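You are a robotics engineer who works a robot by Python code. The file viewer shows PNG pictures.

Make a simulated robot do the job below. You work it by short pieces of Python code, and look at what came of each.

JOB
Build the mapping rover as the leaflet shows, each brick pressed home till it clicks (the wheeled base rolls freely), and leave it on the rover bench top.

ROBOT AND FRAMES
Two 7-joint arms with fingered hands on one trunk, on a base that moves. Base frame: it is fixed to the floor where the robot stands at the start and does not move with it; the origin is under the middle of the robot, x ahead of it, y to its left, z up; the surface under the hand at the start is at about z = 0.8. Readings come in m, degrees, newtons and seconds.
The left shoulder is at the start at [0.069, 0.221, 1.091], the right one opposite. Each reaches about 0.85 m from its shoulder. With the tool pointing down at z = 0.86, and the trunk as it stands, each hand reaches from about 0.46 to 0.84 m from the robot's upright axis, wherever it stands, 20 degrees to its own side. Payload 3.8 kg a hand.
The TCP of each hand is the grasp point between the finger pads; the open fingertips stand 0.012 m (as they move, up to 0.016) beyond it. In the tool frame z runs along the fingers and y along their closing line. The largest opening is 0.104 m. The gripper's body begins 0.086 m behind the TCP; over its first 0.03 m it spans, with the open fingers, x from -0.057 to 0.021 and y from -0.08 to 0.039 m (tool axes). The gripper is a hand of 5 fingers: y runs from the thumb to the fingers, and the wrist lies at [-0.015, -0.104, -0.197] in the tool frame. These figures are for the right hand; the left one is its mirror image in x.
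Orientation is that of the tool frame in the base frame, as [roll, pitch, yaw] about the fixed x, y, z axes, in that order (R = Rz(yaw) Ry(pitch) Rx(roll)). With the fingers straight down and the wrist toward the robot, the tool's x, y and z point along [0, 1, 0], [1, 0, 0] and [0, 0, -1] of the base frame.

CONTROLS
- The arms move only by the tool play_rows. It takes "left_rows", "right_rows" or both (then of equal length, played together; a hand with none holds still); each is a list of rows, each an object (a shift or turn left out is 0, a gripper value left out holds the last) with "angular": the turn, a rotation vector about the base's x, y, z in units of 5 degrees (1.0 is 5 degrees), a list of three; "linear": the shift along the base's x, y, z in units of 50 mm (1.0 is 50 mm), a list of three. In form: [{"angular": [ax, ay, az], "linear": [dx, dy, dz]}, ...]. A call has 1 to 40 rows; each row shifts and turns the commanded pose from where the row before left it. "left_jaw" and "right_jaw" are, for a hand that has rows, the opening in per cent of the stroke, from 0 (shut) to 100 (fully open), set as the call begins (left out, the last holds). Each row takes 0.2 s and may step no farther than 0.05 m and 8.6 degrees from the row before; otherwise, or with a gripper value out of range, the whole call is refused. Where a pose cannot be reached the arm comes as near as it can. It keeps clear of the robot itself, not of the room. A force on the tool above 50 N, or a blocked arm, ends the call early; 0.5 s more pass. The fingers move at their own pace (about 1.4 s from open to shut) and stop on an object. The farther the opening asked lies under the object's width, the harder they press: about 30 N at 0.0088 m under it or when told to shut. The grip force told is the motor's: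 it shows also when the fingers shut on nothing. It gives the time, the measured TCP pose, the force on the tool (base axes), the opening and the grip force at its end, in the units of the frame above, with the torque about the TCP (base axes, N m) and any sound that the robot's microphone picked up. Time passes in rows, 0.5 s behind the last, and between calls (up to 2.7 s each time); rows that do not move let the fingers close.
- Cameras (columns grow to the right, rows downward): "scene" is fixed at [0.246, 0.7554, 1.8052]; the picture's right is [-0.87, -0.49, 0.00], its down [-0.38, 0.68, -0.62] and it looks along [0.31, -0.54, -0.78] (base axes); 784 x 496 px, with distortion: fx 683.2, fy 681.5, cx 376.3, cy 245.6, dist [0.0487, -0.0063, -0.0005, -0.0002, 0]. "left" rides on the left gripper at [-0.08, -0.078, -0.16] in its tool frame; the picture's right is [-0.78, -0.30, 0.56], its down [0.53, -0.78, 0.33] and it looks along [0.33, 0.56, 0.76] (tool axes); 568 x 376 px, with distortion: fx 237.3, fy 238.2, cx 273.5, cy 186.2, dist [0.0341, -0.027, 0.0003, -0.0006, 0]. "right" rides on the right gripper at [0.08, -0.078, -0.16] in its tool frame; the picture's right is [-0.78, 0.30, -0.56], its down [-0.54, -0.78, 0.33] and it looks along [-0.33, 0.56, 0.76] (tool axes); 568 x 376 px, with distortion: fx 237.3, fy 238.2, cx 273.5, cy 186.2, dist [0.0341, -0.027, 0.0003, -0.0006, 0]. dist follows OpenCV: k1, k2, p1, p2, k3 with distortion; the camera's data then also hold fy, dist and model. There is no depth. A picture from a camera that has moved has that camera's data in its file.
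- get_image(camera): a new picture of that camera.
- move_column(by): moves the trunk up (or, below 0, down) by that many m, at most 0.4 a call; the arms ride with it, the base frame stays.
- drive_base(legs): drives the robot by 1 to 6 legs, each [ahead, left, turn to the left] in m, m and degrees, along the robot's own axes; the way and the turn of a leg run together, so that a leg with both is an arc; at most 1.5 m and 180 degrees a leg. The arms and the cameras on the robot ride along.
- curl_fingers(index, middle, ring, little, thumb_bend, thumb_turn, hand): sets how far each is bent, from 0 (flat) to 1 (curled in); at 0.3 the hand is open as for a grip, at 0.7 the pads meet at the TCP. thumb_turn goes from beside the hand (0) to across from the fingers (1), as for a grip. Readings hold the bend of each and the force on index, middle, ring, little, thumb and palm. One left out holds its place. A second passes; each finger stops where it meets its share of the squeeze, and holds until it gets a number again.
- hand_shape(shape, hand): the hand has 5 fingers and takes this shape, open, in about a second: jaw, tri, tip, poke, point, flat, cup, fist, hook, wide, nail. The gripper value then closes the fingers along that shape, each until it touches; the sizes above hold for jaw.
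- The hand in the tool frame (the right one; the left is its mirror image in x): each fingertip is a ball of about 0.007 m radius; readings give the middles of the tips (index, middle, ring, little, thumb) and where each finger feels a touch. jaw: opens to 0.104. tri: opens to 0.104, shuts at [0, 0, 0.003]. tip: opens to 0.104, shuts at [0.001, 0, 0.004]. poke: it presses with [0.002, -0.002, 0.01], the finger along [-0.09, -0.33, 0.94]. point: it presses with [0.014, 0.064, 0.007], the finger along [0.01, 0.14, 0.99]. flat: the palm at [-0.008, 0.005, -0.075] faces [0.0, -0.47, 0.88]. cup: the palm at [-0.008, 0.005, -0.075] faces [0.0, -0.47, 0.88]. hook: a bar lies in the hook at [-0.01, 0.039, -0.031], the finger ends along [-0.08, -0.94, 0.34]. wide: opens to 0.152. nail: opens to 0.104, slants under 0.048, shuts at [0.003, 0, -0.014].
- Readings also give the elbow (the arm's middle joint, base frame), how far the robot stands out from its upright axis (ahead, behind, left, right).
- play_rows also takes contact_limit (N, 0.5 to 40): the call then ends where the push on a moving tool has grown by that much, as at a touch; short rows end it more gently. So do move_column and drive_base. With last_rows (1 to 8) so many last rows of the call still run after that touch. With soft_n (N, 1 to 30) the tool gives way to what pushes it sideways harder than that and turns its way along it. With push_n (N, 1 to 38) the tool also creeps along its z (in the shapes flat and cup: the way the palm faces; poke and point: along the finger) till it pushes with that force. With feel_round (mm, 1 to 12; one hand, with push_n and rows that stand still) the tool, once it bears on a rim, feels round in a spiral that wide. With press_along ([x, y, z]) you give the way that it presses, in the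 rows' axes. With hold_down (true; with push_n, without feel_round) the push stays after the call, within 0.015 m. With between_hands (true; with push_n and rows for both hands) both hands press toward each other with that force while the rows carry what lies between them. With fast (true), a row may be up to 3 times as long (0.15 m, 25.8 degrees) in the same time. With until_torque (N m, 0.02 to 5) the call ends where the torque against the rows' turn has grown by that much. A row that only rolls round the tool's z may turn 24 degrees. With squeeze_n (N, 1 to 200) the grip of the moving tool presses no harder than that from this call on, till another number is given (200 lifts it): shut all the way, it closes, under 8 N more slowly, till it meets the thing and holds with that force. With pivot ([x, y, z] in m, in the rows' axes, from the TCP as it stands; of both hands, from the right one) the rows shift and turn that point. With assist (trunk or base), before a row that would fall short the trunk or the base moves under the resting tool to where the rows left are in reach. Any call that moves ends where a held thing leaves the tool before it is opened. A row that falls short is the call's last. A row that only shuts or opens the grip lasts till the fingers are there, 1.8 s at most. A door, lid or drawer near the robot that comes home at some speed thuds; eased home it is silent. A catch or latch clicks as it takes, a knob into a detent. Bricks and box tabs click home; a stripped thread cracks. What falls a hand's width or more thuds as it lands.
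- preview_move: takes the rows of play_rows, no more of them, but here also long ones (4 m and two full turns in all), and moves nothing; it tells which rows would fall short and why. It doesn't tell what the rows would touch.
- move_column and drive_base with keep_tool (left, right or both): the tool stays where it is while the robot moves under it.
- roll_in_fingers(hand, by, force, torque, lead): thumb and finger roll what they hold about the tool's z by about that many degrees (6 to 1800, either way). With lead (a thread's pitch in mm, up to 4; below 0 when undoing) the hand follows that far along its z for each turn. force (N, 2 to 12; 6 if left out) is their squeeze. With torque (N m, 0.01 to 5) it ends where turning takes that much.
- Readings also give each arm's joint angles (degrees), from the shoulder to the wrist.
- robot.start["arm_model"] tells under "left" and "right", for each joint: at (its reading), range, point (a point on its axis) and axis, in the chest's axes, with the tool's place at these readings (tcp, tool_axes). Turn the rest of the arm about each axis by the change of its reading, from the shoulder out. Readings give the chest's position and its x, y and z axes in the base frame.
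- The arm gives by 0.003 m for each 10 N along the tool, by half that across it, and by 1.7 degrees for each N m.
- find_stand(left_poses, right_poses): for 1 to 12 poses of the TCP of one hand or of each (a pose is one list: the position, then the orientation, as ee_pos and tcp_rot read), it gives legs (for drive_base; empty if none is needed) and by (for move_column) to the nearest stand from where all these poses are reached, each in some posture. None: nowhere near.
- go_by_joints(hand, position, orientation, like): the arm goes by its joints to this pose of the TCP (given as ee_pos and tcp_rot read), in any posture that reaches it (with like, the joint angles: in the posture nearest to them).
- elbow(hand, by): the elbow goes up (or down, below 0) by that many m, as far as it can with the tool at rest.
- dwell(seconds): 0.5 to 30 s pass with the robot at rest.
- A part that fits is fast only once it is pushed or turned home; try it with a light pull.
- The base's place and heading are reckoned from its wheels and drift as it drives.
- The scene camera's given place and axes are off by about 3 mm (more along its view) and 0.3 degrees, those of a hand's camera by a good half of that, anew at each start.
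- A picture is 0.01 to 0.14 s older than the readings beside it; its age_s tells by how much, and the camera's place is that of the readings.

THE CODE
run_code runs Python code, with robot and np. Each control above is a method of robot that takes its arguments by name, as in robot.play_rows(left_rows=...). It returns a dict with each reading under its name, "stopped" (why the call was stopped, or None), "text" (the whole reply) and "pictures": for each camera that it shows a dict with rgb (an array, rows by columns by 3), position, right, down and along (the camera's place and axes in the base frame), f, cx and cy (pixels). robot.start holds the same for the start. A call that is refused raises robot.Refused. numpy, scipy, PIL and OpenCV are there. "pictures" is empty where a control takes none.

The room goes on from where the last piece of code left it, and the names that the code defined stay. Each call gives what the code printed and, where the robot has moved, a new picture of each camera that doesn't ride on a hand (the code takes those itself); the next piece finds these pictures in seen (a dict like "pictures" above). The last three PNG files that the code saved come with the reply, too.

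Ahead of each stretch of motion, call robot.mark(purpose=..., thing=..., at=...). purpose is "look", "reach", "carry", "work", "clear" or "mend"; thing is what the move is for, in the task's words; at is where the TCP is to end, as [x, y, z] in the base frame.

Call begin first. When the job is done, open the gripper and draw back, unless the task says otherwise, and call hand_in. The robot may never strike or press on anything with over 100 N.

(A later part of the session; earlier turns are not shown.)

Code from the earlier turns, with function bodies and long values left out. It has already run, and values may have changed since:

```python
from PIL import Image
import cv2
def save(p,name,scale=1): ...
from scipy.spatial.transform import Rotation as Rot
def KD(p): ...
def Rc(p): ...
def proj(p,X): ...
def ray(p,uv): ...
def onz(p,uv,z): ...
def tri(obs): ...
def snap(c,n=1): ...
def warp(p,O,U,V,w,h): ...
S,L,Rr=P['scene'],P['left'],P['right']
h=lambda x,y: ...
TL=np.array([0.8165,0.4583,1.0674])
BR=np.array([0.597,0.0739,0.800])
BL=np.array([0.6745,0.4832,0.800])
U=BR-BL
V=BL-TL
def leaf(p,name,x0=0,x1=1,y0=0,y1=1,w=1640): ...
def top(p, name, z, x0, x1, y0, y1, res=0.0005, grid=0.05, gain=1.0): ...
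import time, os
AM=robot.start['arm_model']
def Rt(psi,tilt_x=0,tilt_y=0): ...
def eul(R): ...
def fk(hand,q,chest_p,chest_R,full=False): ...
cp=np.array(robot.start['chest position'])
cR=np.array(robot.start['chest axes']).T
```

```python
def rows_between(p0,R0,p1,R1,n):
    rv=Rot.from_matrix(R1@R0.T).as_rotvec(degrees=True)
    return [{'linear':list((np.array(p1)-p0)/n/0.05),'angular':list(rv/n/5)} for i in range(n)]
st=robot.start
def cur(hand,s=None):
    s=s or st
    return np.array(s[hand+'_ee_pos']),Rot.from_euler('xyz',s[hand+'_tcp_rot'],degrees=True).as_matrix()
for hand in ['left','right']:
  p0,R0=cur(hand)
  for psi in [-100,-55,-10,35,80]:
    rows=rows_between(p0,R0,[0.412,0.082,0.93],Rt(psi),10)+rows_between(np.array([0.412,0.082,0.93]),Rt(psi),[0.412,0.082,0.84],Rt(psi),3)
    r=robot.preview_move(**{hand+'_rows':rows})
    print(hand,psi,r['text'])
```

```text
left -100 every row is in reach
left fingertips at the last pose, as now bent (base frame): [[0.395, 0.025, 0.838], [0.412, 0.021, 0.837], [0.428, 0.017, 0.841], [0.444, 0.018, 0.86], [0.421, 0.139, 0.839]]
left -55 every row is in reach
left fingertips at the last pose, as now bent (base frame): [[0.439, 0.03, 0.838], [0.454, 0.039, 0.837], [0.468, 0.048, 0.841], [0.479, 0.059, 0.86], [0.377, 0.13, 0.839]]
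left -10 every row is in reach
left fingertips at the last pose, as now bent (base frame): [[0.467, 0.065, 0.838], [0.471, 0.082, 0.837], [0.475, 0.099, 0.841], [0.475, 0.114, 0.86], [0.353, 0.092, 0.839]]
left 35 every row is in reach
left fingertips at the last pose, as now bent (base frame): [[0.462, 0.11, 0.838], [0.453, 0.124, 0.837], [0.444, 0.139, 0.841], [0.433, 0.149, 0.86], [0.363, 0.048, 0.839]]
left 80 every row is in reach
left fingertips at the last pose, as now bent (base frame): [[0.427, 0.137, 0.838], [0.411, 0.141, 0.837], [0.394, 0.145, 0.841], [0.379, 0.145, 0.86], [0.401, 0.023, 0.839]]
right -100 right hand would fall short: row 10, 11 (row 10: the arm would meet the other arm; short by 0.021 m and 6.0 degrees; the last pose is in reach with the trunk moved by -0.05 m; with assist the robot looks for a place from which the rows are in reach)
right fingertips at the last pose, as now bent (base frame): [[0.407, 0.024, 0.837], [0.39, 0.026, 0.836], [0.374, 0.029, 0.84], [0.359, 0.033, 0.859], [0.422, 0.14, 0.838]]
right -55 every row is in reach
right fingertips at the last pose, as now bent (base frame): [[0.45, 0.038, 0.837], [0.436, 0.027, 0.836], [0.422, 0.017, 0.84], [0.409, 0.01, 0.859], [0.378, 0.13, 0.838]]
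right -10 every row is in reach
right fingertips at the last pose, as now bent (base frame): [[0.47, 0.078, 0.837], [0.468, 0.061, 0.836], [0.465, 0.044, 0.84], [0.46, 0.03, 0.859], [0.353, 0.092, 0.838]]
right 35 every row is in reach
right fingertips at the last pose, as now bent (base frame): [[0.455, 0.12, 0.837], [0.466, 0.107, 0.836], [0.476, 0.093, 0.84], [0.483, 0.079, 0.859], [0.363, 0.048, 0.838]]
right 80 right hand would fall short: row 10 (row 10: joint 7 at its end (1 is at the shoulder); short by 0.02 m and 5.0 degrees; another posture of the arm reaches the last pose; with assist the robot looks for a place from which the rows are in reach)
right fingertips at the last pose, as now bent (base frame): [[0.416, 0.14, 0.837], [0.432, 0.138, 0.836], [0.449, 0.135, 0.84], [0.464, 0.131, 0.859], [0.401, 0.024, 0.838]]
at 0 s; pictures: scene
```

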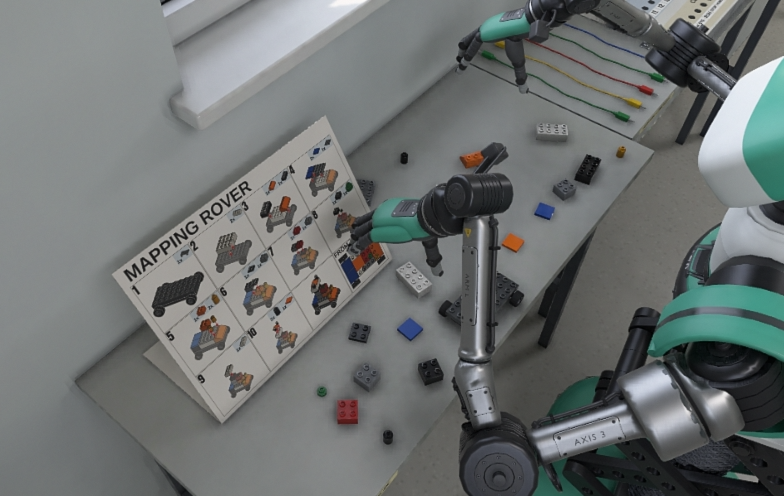

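```python
from scipy.optimize import least_squares
def ik(hand,pos,R,q0,cp=cp,cR=cR,iters=60,margin_pull=0.15):
    m=AM[hand]; lo,hi=np.array(m['range']).T; q=np.array(q0,float)
    for it in range(iters):
        p,Ro,pts,axs=fk(hand,q,cp,cR,True)
        e=np.r_[pos-p,0.2*Rot.from_matrix(R@Ro.T).as_rotvec()]
        J=np.vstack([np.cross(axs,p-pts).T,0.2*axs.T])
        Ji=J.T@np.linalg.inv(J@J.T+1e-5*np.eye(6))
        g=(np.exp(-(q-lo)/12)-np.exp(-(hi-q)/12))
        dq=np.degrees(Ji@e)+(np.eye(7)-Ji@J)@g*60*margin_pull
        dq*=min(1,12/np.abs(dq).max()); q=np.clip(q+dq,lo,hi)
    return q,np.linalg.norm(e),np.minimum(q-lo,hi-q).min(),pts[3]
q0={h_:AM[h_]['at'] for h_ in AM}
for hand in ['left','right']:
  for z in [0.84,0.92,1.0]:
    for psi in ([-100,-10,80] if hand=='left' else [-10,80]):
        q,e,mg,el=ik(hand,np.array([0.412,0.082,z]),Rt(psi),q0[hand])
        print(hand,z,psi,np.round(q),round(e,4),round(mg),np.round(el,2))
for nm,pos,psi in [('plate',[0.735,-0.044,0.81],20),('plate',[0.735,-0.044,0.81],-70),('plate',[0.735,-0.044,0.81],110),('rb',[0.70,-0.168,0.81],0),('rb',[0.70,-0.168,0.81],80),('amber',[0.317,-0.395,0.81],-10),('blk',[0.36,-0.315,0.81],90),('blk',[0.36,-0.315,0.81],0),('blk',[0.36,-0.315,0.81],-90),('W3',[0.465,-0.39,0.81],20),('slope',[0.565,-0.245,0.81],50)]:
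    q,e,mg,el=ik('right',np.array(pos),Rt(psi),q0['right'])
    print(nm,psi,np.round(q),round(e,4),round(mg),np.round(el,2))
# wall line on bench, sill
print(onz(S,[h(905,135),h(700,305),h(160,755)],0.8))
print(onz(Rr,[h(170,12),h(625,440)],0.8))
print(onz(S,[h(1305,303),h(790,950)],0.8))
```

```text
left 0.84 -100 [ 55.  46. -45. 116.  91. -82. -45.] 0.0 28 [0.23 0.42 0.94]
left 0.84 -10 [ 55.  48. -58. 140.  32. -93.  63.] 0.0 4 [0.23 0.42 0.94]
left 0.84 80 [ 125.   15. -120.  112.   97.  -97.  169.] 0.0 3 [0.34 0.27 1.19]
left 0.92 -100 [ 68.  48. -47. 116. 101. -85. -38.] 0.0 28 [0.26 0.42 0.99]
left 0.92 -10 [ 85.  52. -68. 141.  54. -93.  72.] 0.0 3 [0.27 0.43 1.04]
left 0.92 80 [ 143.   13. -123.  113.  111.  -94.  162.] 0.0 10 [0.3  0.26 1.27]
left 1.0 -100 [ 84.  47. -51. 113. 111. -88. -34.] 0.0 27 [0.28 0.42 1.04]
left 1.0 -10 [109.  52. -74. 137.  73. -91.  73.] 0.0 7 [0.27 0.43 1.12]
left 1.0 80 [ 152.   15. -119.  110.  118. -101.  154.] 0.0 14 [0.26 0.27 1.3 ]
right 0.84 -10 [ 112.    6. -106.  113. -119.   90.  -60.] 0.0 25 [ 0.36 -0.22  1.14]
right 0.84 80 [ 108.   29. -105.  112.  -92.   40. -172.] 0.0143 0 [ 0.34 -0.34  1.11]
right 0.92 -10 [ 125.    8. -102.  114. -106.   89.  -63.] 0.0 26 [ 0.34 -0.23  1.2 ]
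right 0.92 80 [ 100.   30.  -84.  113.  -91.   58. -172.] 0.0185 0 [ 0.34 -0.34  1.09]
right 1.0 -10 [136.   9. -97. 111. -94.  90. -70.] 0.0 25 [ 0.31 -0.24  1.25]
right 1.0 80 [  97.   26.  -67.  109.  -89.   74. -172.] 0.0169 0 [ 0.34 -0.32  1.08]
plate 20 [  93.   12.  -90.   47. -107.   48. -160.] 0.0 12 [ 0.36 -0.25  1.05]
plate -70 [  93.  -22.  -75.    4. -149.   87.  -82.] 0.0543 1 [ 0.34 -0.12  1.05]
plate 110 [  92.   -1.  -50.    9.  -88.   89. -172.] 0.4036 0 [ 0.36 -0.22  1.04]
rb 0 [  85.   34.  -78.   73. -129.   60. -135.] 0.0 35 [ 0.32 -0.36  1.02]
rb 80 [  94.    5.  -52.    2.  -92.   80. -172.] 0.3226 0 [ 0.36 -0.25  1.05]
amber -10 [  67.  128.  -87.  144. -137.   32. -121.] 0.0262 0 [-0.06 -0.47  1.18]
blk 90 [  39.   87.  -38.  111.  -60.   68. -172.] 0.3034 0 [ 0.11 -0.51  1.07]
blk 0 [  53.  113.  -68.  144. -141.   40. -113.] 0.0377 0 [ 0.02 -0.5   1.16]
blk -90 [ 108.   71. -114.  136. -117.  110.  -25.] 0.0 5 [ 0.19 -0.49  1.09]
W3 20 [  43.   99.  -50.  115.  -90.   33. -172.] 0.0331 0 [ 0.07 -0.51  1.12]
slope 50 [  66.   61.  -57.   94.  -91.   58. -172.] 0.1218 0 [ 0.21 -0.46  1.01]
[[ 0.74912415 -0.50114826  0.8       ]
 [ 0.81262378 -0.13435892  0.8       ]
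 [ 0.92284638  0.53095107  0.8       ]]
[[ 0.86362441  0.17807055  0.8       ]
 [ 0.7556508  -0.42554639  0.8       ]]
[[ 0.26091808 -0.44673406  0.8       ]
 [ 0.40258735  0.42252708  0.8       ]]
at 0 s; pictures: none, as the robot has not moved
```

```python
qn=[86,47,-44,109,60,-100,45]
for nm,pos,psi in [('base',[0.412,0.082,0.84],-10),('base',[0.412,0.082,0.84],80),('base',[0.412,0.082,0.97],80),('base',[0.412,0.082,0.97],-10),('W2',[0.582,-0.099,0.81],12),('plate',[0.735,-0.044,0.81],20),('rb',[0.70,-0.168,0.81],0),('rb',[0.70,-0.168,0.81],50),('amber',[0.317,-0.395,0.81],60),('amber',[0.317,-0.395,0.81],20),('blk',[0.36,-0.315,0.81],90),('blk',[0.36,-0.315,0.9],90),('W3',[0.465,-0.39,0.81],20),('slope',[0.565,-0.245,0.81],46),('tileB',[0.395,-0.177,0.81],90),('greyB',[0.383,-0.24,0.81],70),('or',[0.507,-0.118,0.81],-10),('otile',[0.416,-0.076,0.81],87)]:
    q,e,mg,el=ik('right',np.array(pos),Rt(psi),qn)
    print(nm,psi,np.round(q),round(e,4),round(mg),np.round(el,2))
print()
for nm,pos,psi in [('W1',[0.54,0.098,0.81],-20),('tileA',[0.498,0.191,0.81],-100),('amberA',[0.535,0.034,0.81],-10),('bplate',[0.57,0.235,0.81],-75),('greyA',[0.515,0.305,0.81],-5),('red',[0.512,0.375,0.81],-60),('blk',[0.432,0.25,0.81],-45),('green',[0.567,0.365,0.81],-20),('rA',[0.437,0.38,0.81],-60)]:
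    q,e,mg,el=ik('left',np.array(pos),Rt(psi),q0['left'])
    print(nm,psi,np.round(q),round(e,4),round(mg),np.round(el,2))
# sill: front top edge seen in scene; wall plane
wn=np.array([np.cos(np.radians(-9.6)),np.sin(np.radians(-9.6)),0]); wd=wn@np.array([0.8126,-0.134,0])
for uv in [(345,200),(400,232),(400,258),(770,0)]:
    d=ray(S,h(*uv))[0]; t=(wd-wn@S['position'])/(wn@d); print(uv,S['position']+t*d, S['position']+(wd-0.05-wn@S['position'])/(wn@d)*d)
```

```text
base -10 [ 109.    7. -104.  113.   58.  -93.  119.] 0.0 22 [ 0.36 -0.23  1.12]
base 80 [ 72.  27. -69. 112.  69. -68.  -3.] 0.0 32 [ 0.31 -0.33  0.96]
base 80 [ 89.  25. -64. 111.  84. -76.   3.] 0.0 33 [ 0.34 -0.32  1.04]
base -10 [132.   9. -99. 112.  82. -89. 113.] 0.0 26 [ 0.33 -0.24  1.23]
W2 12 [ 68.  40. -63. 104.  40. -72.  46.] 0.0 40 [ 0.28 -0.39  0.97]
plate 20 [ 83.  10. -64.  47.  53. -56.  14.] 0.0 33 [ 0.35 -0.25  1.01]
rb 0 [ 75.  31. -61.  73.  42. -66.  38.] 0.0 49 [ 0.31 -0.35  0.98]
rb 50 [ 78.  27. -54.  52.  79. -64. -37.] 0.0 50 [ 0.32 -0.33  0.99]
amber 60 [ 74. 117. -86. 122. 129. -49. -76.] 0.0 22 [-0.02 -0.5   1.14]
amber 20 [ 62. 127. -83. 137. 102. -20. -20.] 0.0 7 [-0.05 -0.47  1.19]
blk 90 [ 44.  97. -50. 117. 126. -61. -83.] 0.0 27 [ 0.08 -0.51  1.11]
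blk 90 [ 53. 101. -45. 120. 132. -72. -77.] 0.0 24 [ 0.06 -0.51  1.13]
W3 20 [ 43.  99. -50. 115.  90. -33.  -1.] 0.0 29 [ 0.07 -0.51  1.12]
slope 46 [ 57.  59. -47.  97.  82. -60. -20.] 0.0 47 [ 0.2  -0.46  0.99]
tileB 90 [ 46.  70. -43. 121. 100. -68. -51.] 0.0 23 [ 0.15 -0.49  1.  ]
greyB 70 [ 38.  92. -43. 128. 108. -47. -46.] 0.0 16 [ 0.09 -0.51  1.09]
or -10 [ 71.  46. -72. 121.  33. -89.  79.] 0.0 23 [ 0.26 -0.41  0.98]
otile 87 [ 57.  52. -55. 119.  85. -68. -33.] 0.0 25 [ 0.22 -0.44  0.96]

W1 -20 [ 51.  38. -45. 113.  37. -78.  32.] 0.0 31 [0.24 0.39 0.92]
tileA -100 [ 58.  49. -44.  92.  98. -87. -69.] 0.0 28 [0.23 0.43 0.96]
amberA -10 [ 59.  29. -58. 110.  28. -85.  51.] 0.0 30 [0.28 0.34 0.92]
bplate -75 [ 57.  45. -35.  81.  87. -82. -56.] 0.0 33 [0.24 0.41 0.95]
greyA -5 [ 21.  61. -12. 118.  47. -69.  27.] 0.0 26 [0.12 0.47 0.95]
red -60 [ 32.  61. -11.  89.  92. -79. -56.] 0.0 36 [0.15 0.47 0.96]
blk -45 [  3.  61.   4. 127.  73. -67. -15.] 0.0 17 [0.08 0.48 0.95]
green -20 [ 32.  57. -13.  97.  65. -67.  -8.] 0.0 47 [0.15 0.46 0.95]
rA -60 [  0.  63.  17. 105.  95. -78. -55.] 0.0 37 [0.07 0.48 0.96]
(345, 200) [0.87403502 0.22922565 1.17405471] [0.82961887 0.26643797 1.21869082]
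(400, 232) [0.86791102 0.19301838 1.12051322] [0.82392797 0.23279136 1.16893592]
(400, 258) [0.86889525 0.19883753 1.09882568] [0.8248426  0.23819897 1.14878217]
(770, 0) [ 0.79361825 -0.24622687  1.09927631] [ 0.75488936 -0.1753894   1.14920093]
at 0 s; pictures: none, as the robot has not moved
```

```python
def simj(hand,qa,qb):
    pa,_=fk(hand,qa,cp,cR); pb,_=fk(hand,qb,cp,cR)
    for s in np.linspace(0,1,11):
        q=np.array(qa)+(np.array(qb)-qa)*s
        p,R,pts,_=fk(hand,q,cp,cR,True)
        d=pb-pa; t=np.clip((p-pa)@d/(d@d+1e-12),0,1)
        print(round(s,1),np.round(p,2),round(np.linalg.norm(p-pa-t*d),2),'wr',np.round(pts[5],2))
qb,e,mg,el=ik('right',np.array([0.465,-0.39,0.90]),Rt(20),qn); print(qb)
simj('right',q0['right'],qb)
qa,e,mg,el=ik('right',np.array([0.48,-0.34,0.96]),Rt(0),q0['right']); print(qa,e,mg)
simj('right',qa,qb)
```

```text
[ 52.17514321 103.73968249 -45.26487708 117.46982769  99.51169449
 -44.60594911  -3.42631248]
0.0 [ 0.55 -0.2   1.05] 0.0 wr [ 0.45 -0.21  1.25]
0.1 [ 0.52 -0.14  1.04] 0.07 wr [ 0.45 -0.24  1.23]
0.2 [ 0.49 -0.09  1.07] 0.12 wr [ 0.45 -0.27  1.2 ]
0.3 [ 0.48 -0.08  1.12] 0.16 wr [ 0.45 -0.29  1.18]
0.4 [ 0.5  -0.1   1.18] 0.17 wr [ 0.44 -0.32  1.16]
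0.5 [ 0.55 -0.16  1.22] 0.17 wr [ 0.44 -0.34  1.15]
0.6 [ 0.6  -0.24  1.2 ] 0.16 wr [ 0.43 -0.37  1.13]
0.7 [ 0.63 -0.32  1.13] 0.17 wr [ 0.41 -0.39  1.12]
0.8 [ 0.61 -0.38  1.04] 0.15 wr [ 0.4  -0.41  1.11]
0.9 [ 0.55 -0.4   0.95] 0.09 wr [ 0.39 -0.42  1.1 ]
1.0 [ 0.47 -0.39  0.9 ] 0.0 wr [ 0.37 -0.44  1.1 ]
[  56.84283843   91.63340249  -33.30538376  124.87050271 -103.77734961
   68.45788415 -143.08294306] 1.2759505526896501e-06 19.129497290529144
0.0 [ 0.48 -0.34  0.96] 0.0 wr [ 0.38 -0.36  1.16]
0.1 [ 0.47 -0.26  0.97] 0.08 wr [ 0.38 -0.36  1.15]
0.2 [ 0.47 -0.21  1.02] 0.15 wr [ 0.38 -0.37  1.14]
0.3 [ 0.49 -0.19  1.08] 0.19 wr [ 0.38 -0.38  1.14]
0.4 [ 0.53 -0.22  1.13] 0.22 wr [ 0.38 -0.39  1.13]
0.5 [ 0.57 -0.27  1.15] 0.22 wr [ 0.38 -0.4   1.13]
0.6 [ 0.59 -0.34  1.13] 0.2 wr [ 0.38 -0.4   1.12]
0.7 [ 0.6  -0.4   1.07] 0.17 wr [ 0.38 -0.41  1.11]
0.8 [ 0.57 -0.43  1.  ] 0.14 wr [ 0.38 -0.42  1.11]
0.9 [ 0.53 -0.42  0.94] 0.08 wr [ 0.37 -0.43  1.1 ]
1.0 [ 0.47 -0.39  0.9 ] 0.0 wr [ 0.37 -0.44  1.1 ]
at 0 s; pictures: none, as the robot has not moved
```

```python
LOG=[]
def upd(r,show=None):
    global st,cp,cR
    st={**st,**{k:v for k,v in r.items() if k not in('pictures',)}}
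    cp=np.array(st['chest position']); cR=np.array(st['chest axes']).T
    LOG.append(r['text'])
    return r
robot.mark(purpose='reach',thing='white 2x4 brick (step 2)',at=[0.465,-0.39,0.885])
r=upd(robot.hand_shape(shape='tri',hand='right')); print(r['text'])
qb,e,mg,el=ik('right',np.array([0.465,-0.39,0.885]),Rt(20),qn)
try:
    r=upd(robot.go_by_joints(hand='right',position=[0.465,-0.39,0.885],orientation=[float(x) for x in eul(Rt(20))],like=[float(x) for x in qb])); print(r['text'])
except robot.Refused as ex: print('refused',ex)
R1=snap('right',4); save(R1,'r.png',2)
```

```text
t: 0.9
left_ee_pos: [0.5139, 0.2073, 1.0202]
left_tcp_rot: [180.0, -0.1, 90.0]
left_ft_force: [-0.7, 0.5, 0.0]
left_torque: [-0.03, -0.01, 0.01]
left_opening: 0.1037
left_finger_force: 0.1
left_shape: jaw
left_bend: [0.3, 0.3, 0.3, 0.3, 0.3, 0.97]
left_finger forces: [0.1, 0.1, 0.0, 0.0, 0.0, 0.1]
left_fingertips: [[-0.0057, 0.0581, 0.0029], [0.0113, 0.0591, 0.0049], [0.0281, 0.0603, -0.0001], [0.0419, 0.0574, -0.0188], [0.0003, -0.0585, 0.0025]]
left_joint angles: [66.0, 40.2, -23.3, 120.0, 47.9, -112.9, 39.3]
left_elbow: [0.2712, 0.4011, 0.9782]
right_ee_pos: [0.5495, -0.1969, 1.0514]
right_tcp_rot: [180.0, 0.1, 90.0]
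right_ft_force: [-0.4, 0.4, -0.1]
right_torque: [-0.04, 0.0, -0.02]
right_opening: 0.102
right_finger_force: 0.0
right_shape: tri
right_bend: [0.31, 0.3, 0.92, 0.92, 0.3, 0.97]
right_finger forces: [0.0, 0.0, 0.0, 0.0, 0.0, 0.0]
right_fingertips: [[0.0094, 0.0576, 0.003], [-0.0086, 0.059, 0.0043], [-0.0257, -0.0081, -0.0496], [-0.0364, -0.0076, -0.0557], [-0.0005, -0.0589, 0.0021]]
right_joint angles: [86.5, 47.2, -43.8, 109.4, -120.5, 102.3, -135.3]
right_elbow: [0.2818, -0.4211, 1.0583]
trunk travel left (down, up): [-0.175, 0.281]
robot x, y, heading: [0.0002, -0.001, -0.2]
stands out: [0.626, 0.316, 0.479, 0.501]
chest position: [0.0302, -0.0003, 1.0988]
chest axes: [[0.9785, 0.0, -0.2062], [0.0, 1.0, 0.0], [0.2062, 0.0, 0.9785]]
t: 6.3
left_ee_pos: [0.5141, 0.2073, 1.0199]
left_tcp_rot: [180.0, -0.1, 90.0]
left_ft_force: [0.1, 0.4, 0.1]
left_torque: [0.01, -0.01, 0.02]
left_opening: 0.1037
left_finger_force: 0.1
left_shape: jaw
left_bend: [0.3, 0.3, 0.3, 0.3, 0.3, 0.97]
left_finger forces: [0.0, 0.0, 0.0, 0.0, 0.0, 0.0]
left_fingertips: [[-0.0057, 0.0581, 0.0029], [0.0113, 0.0591, 0.0049], [0.0281, 0.0603, -0.0001], [0.0419, 0.0574, -0.0188], [0.0003, -0.0585, 0.0025]]
left_joint angles: [65.6, 40.3, -23.3, 119.9, 47.7, -112.5, 39.3]
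left_elbow: [0.2686, 0.4021, 0.9796]
right_ee_pos: [0.4662, -0.3887, 0.8838]
right_tcp_rot: [179.9, -0.3, 110.1]
right_ft_force: [-0.6, -0.5, 0.9]
right_torque: [-0.01, 0.0, -0.03]
right_opening: 0.102
right_finger_force: 0.0
right_shape: tri
right_bend: [0.31, 0.3, 0.95, 0.96, 0.3, 0.97]
right_finger forces: [0.0, 0.0, 0.0, 0.1, 0.1, 0.0]
right_fingertips: [[0.0094, 0.0576, 0.003], [-0.0086, 0.059, 0.0043], [-0.0243, -0.0075, -0.0558], [-0.0363, -0.0085, -0.0619], [-0.0002, -0.0605, 0.0022]]
right_joint angles: [52.2, 102.8, -48.0, 117.2, 97.9, -42.4, -3.6]
right_elbow: [0.0554, -0.5129, 1.1364]
trunk travel left (down, up): [-0.175, 0.281]
robot x, y, heading: [0.0002, -0.001, -0.2]
stands out: [0.59, 0.316, 0.479, 0.576]
chest position: [0.0301, 0.0003, 1.1009]
chest axes: [[0.979, 0.0, -0.2039], [0.0, 1.0, 0.0001], [0.2039, -0.0001, 0.979]]
at 6 s; pictures: scene, r.png
```

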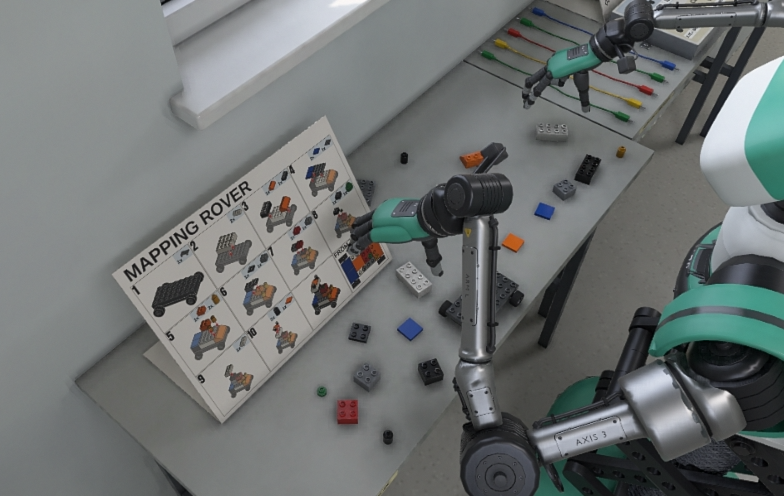

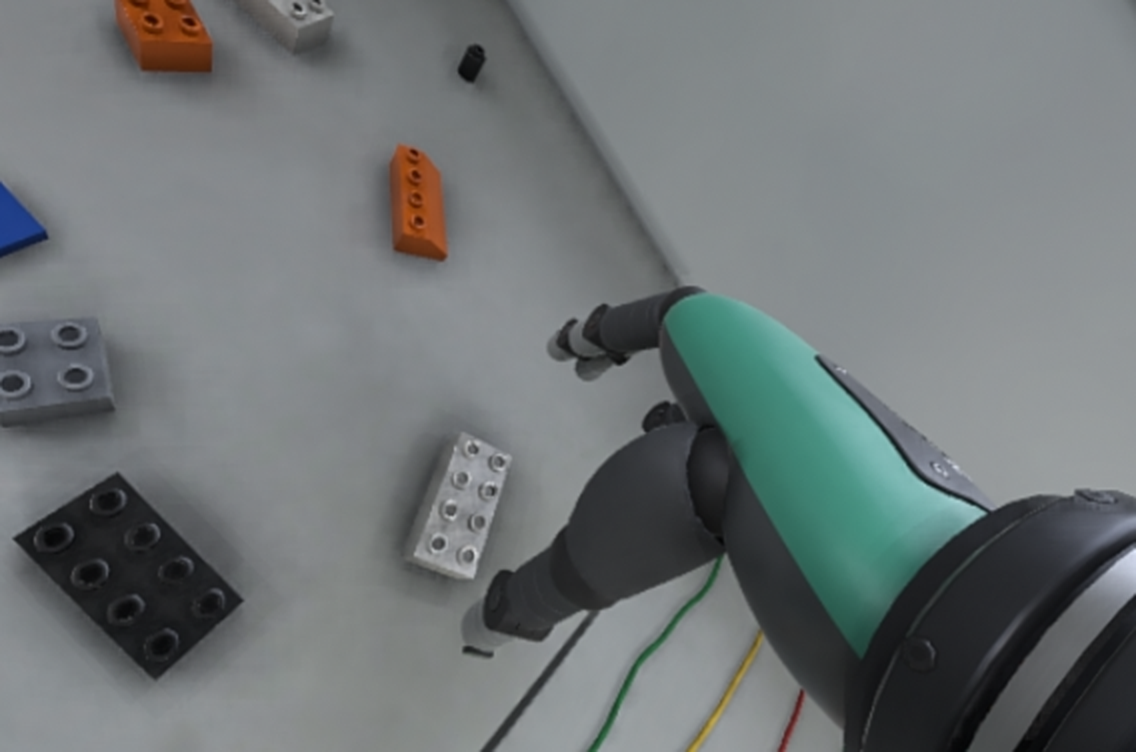

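```python
from scipy.spatial.transform import Slerp
from scipy.interpolate import PchipInterpolator
def psi_of(R): return np.degrees(np.arctan2(R[1,1],R[0,1]))
def path_rows(hand,wps,n=None,vmax=0.035,wmax=6.5,ease=True):
    """wps: list of (pos,psi or R). smooth path from measured pose."""
    p0,R0=cur(hand)
    Ps=[p0]+[np.array(w[0],float) for w in wps]
    Rs=[R0]+[(Rt(w[1]) if np.isscalar(w[1]) else w[1]) for w in wps]
    rv=[Rot.from_matrix(R@R0.T).as_rotvec(degrees=True) for R in Rs]
    d=[max(np.linalg.norm(Ps[i+1]-Ps[i])/vmax,np.linalg.norm(rv[i+1]-rv[i])/wmax,1e-3) for i in range(len(wps))]
    s=np.r_[0,np.cumsum(d)]
    if n is None: n=int(np.ceil(s[-1]*(1.15 if ease else 1)+(1 if ease else 0)))
    f=PchipInterpolator(s,np.c_[np.array(Ps),np.array(rv)])
    w=np.ones(n)
    if ease and n>=4: w[0]=w[-1]=0.45
    if ease and n>=8: w[1]=w[-2]=0.85
    u=np.r_[0,np.cumsum(w)]/w.sum()*s[-1]
    X=f(u); rows=[]
    for i in range(n):
        dr=(Rot.from_rotvec(X[i+1,3:],degrees=True)*Rot.from_rotvec(X[i,3:],degrees=True).inv()).as_rotvec(degrees=True)
        rows.append({'linear':[float(v) for v in (X[i+1,:3]-X[i,:3])/0.05],'angular':[float(v) for v in dr/5]})
    if any(np.linalg.norm(r['linear'])>0.98 or np.linalg.norm(r['angular'])>1.7 for r in rows):
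        return path_rows(hand,wps,n+1,vmax,wmax,ease)
    return rows
def brief(r,hands):
    out='t=%s stopped=%s'%(r.get('t'),r['stopped'])
    known=set(robot.start.keys())
    for hand in hands:
        p,R=cur(hand)
        out+='\n %s pos %s rot %s psi %.1f F %s T %s open %s grip %s ff %s\n   tips %s q %s'%(hand,st[hand+'_ee_pos'],st[hand+'_tcp_rot'],psi_of(R),st[hand+'_ft_force'],st[hand+'_torque'],st[hand+'_opening'],st[hand+'_finger_force'],st[hand+'_finger forces'],[st[hand+'_fingertips'][i] for i in (0,1,4)],[round(x) for x in st[hand+'_joint angles']])
    for ln in r['text'].split('\n'):
        if ln.split(':')[0] not in known: out+='\n  >> '+ln
    print(out)
def go(left=None,right=None,lj=None,rj=None,vmax=0.035,wmax=6.5,ease=True,check=True,hold=0,**kw):
    W={k:v for k,v in (('left',left),('right',right)) if v is not None}
    n=max(len(path_rows(k,v,None,vmax,wmax,ease)) for k,v in W.items())
    a={k+'_rows':path_rows(k,v,n,vmax,wmax,ease)+[{}]*0+[{'linear':[0,0,0]}]*hold for k,v in W.items()}
    if check:
        pv=robot.preview_move(**a)
        if 'every row is in reach' not in pv['text']:
            print('PREVIEW:',pv['text']); raise RuntimeError('not in reach')
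    if lj is not None: a['left_jaw']=float(lj)
    if rj is not None: a['right_jaw']=float(rj)
    r=upd(robot.play_rows(**a,**kw)); brief(r,W.keys()); return r
robot.mark(purpose='reach',thing='white 2x4 brick (step 2)',at=[0.535,0.10,0.885])
r=upd(robot.hand_shape(shape='tri',hand='left'))
r=go(left=[([0.535,0.10,0.885],-20)],lj=78)
L1=snap('left',4); save(L1,'l.png',2)
leaf(L1,'lL.png');
```

```text
t=9.2 stopped=None
 left pos [0.536, 0.0978, 0.8855] rot [-179.9, 0.3, 70.0] psi -20.0 F [0.0, 0.3, 0.6] T [0.03, 0.0, 0.0] open 0.083 grip 0.1 ff [0.0, 0.0, 0.0, 0.1, 0.1, 0.1]
   tips [[-0.0088, 0.0472, 0.0045], [0.0091, 0.0469, 0.004], [0.0007, -0.0486, 0.0027]] q [58, 37, -42, 116, 43, -87, 32]
  >> left joints allow a turn about the tool's z of: [190.0, -140.0]
at 9 s; pictures: scene, l.png, lL.png
```

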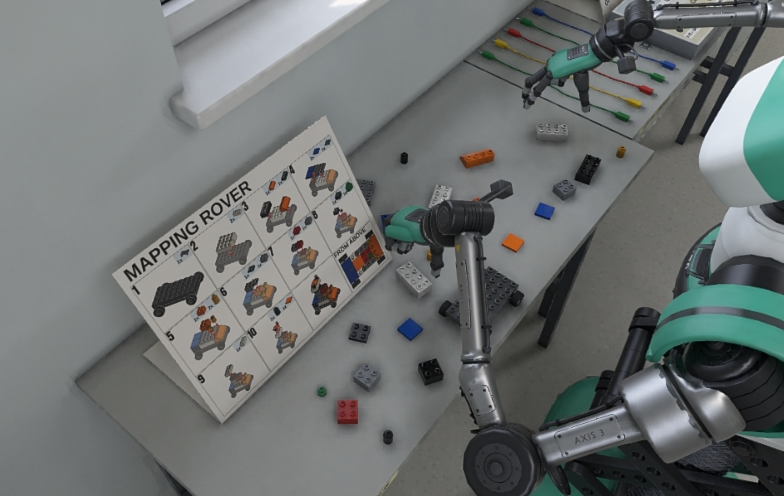

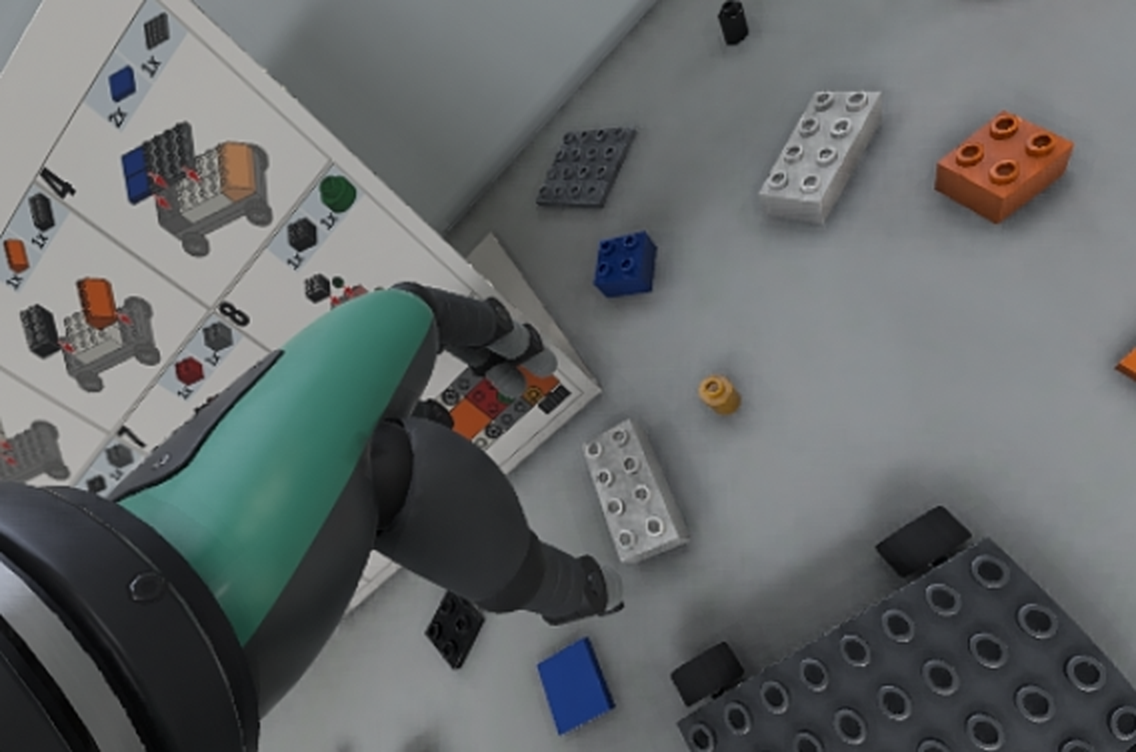

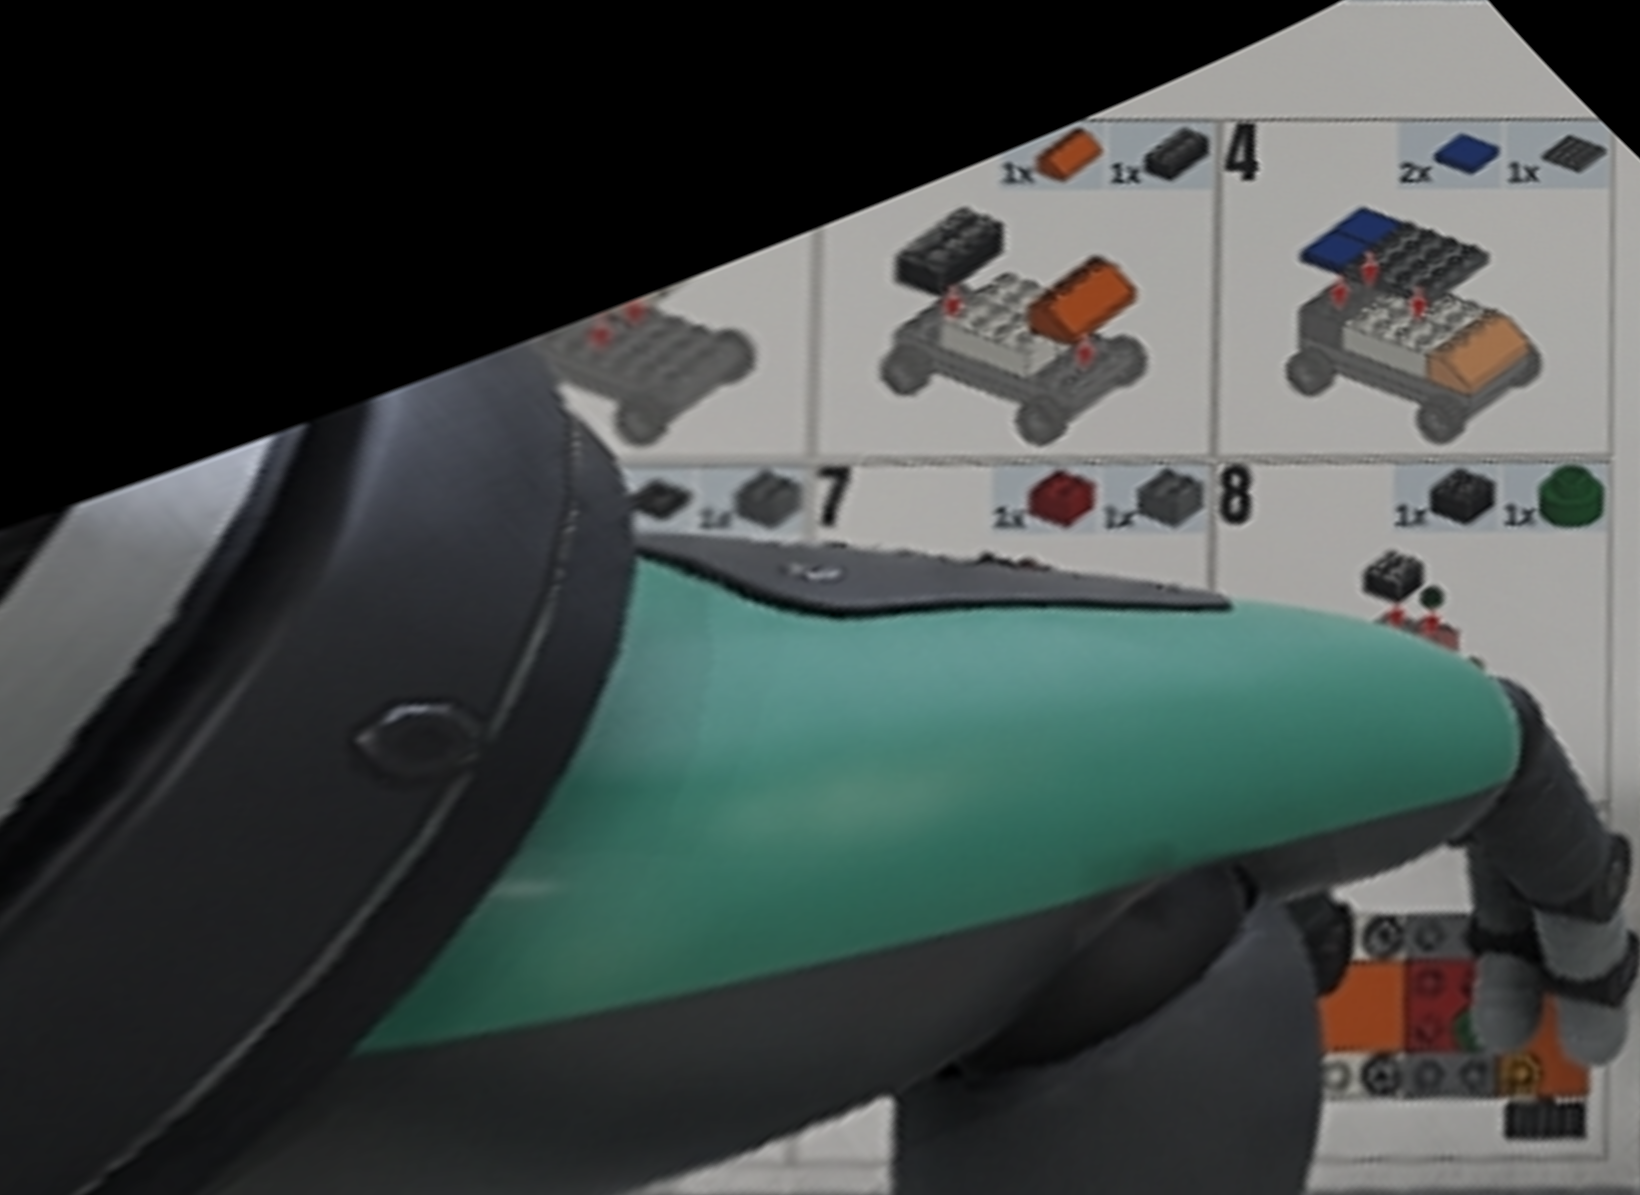

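```python
def crop(p,u0,v0,u1,v1,s=8,gam=1.0,name=None):
    M=np.array([[1/s,0,u0],[0,1/s,v0]],float)
    im=cv2.warpAffine(p['rgb'],M,(int((u1-u0)*s),int((v1-v0)*s)),flags=cv2.INTER_CUBIC|cv2.WARP_INVERSE_MAP)
    if gam!=1: im=(255*(im/255.)**(1/gam)).astype(np.uint8)
    if name: Image.fromarray(im).save(name)
    return im
crop(L1,270,170,568,376,5,1.3,'a.png'); crop(R1,0,140,290,350,5,1.3,'b.png');
```

```text
at 9 s; pictures: a.png, b.png
```

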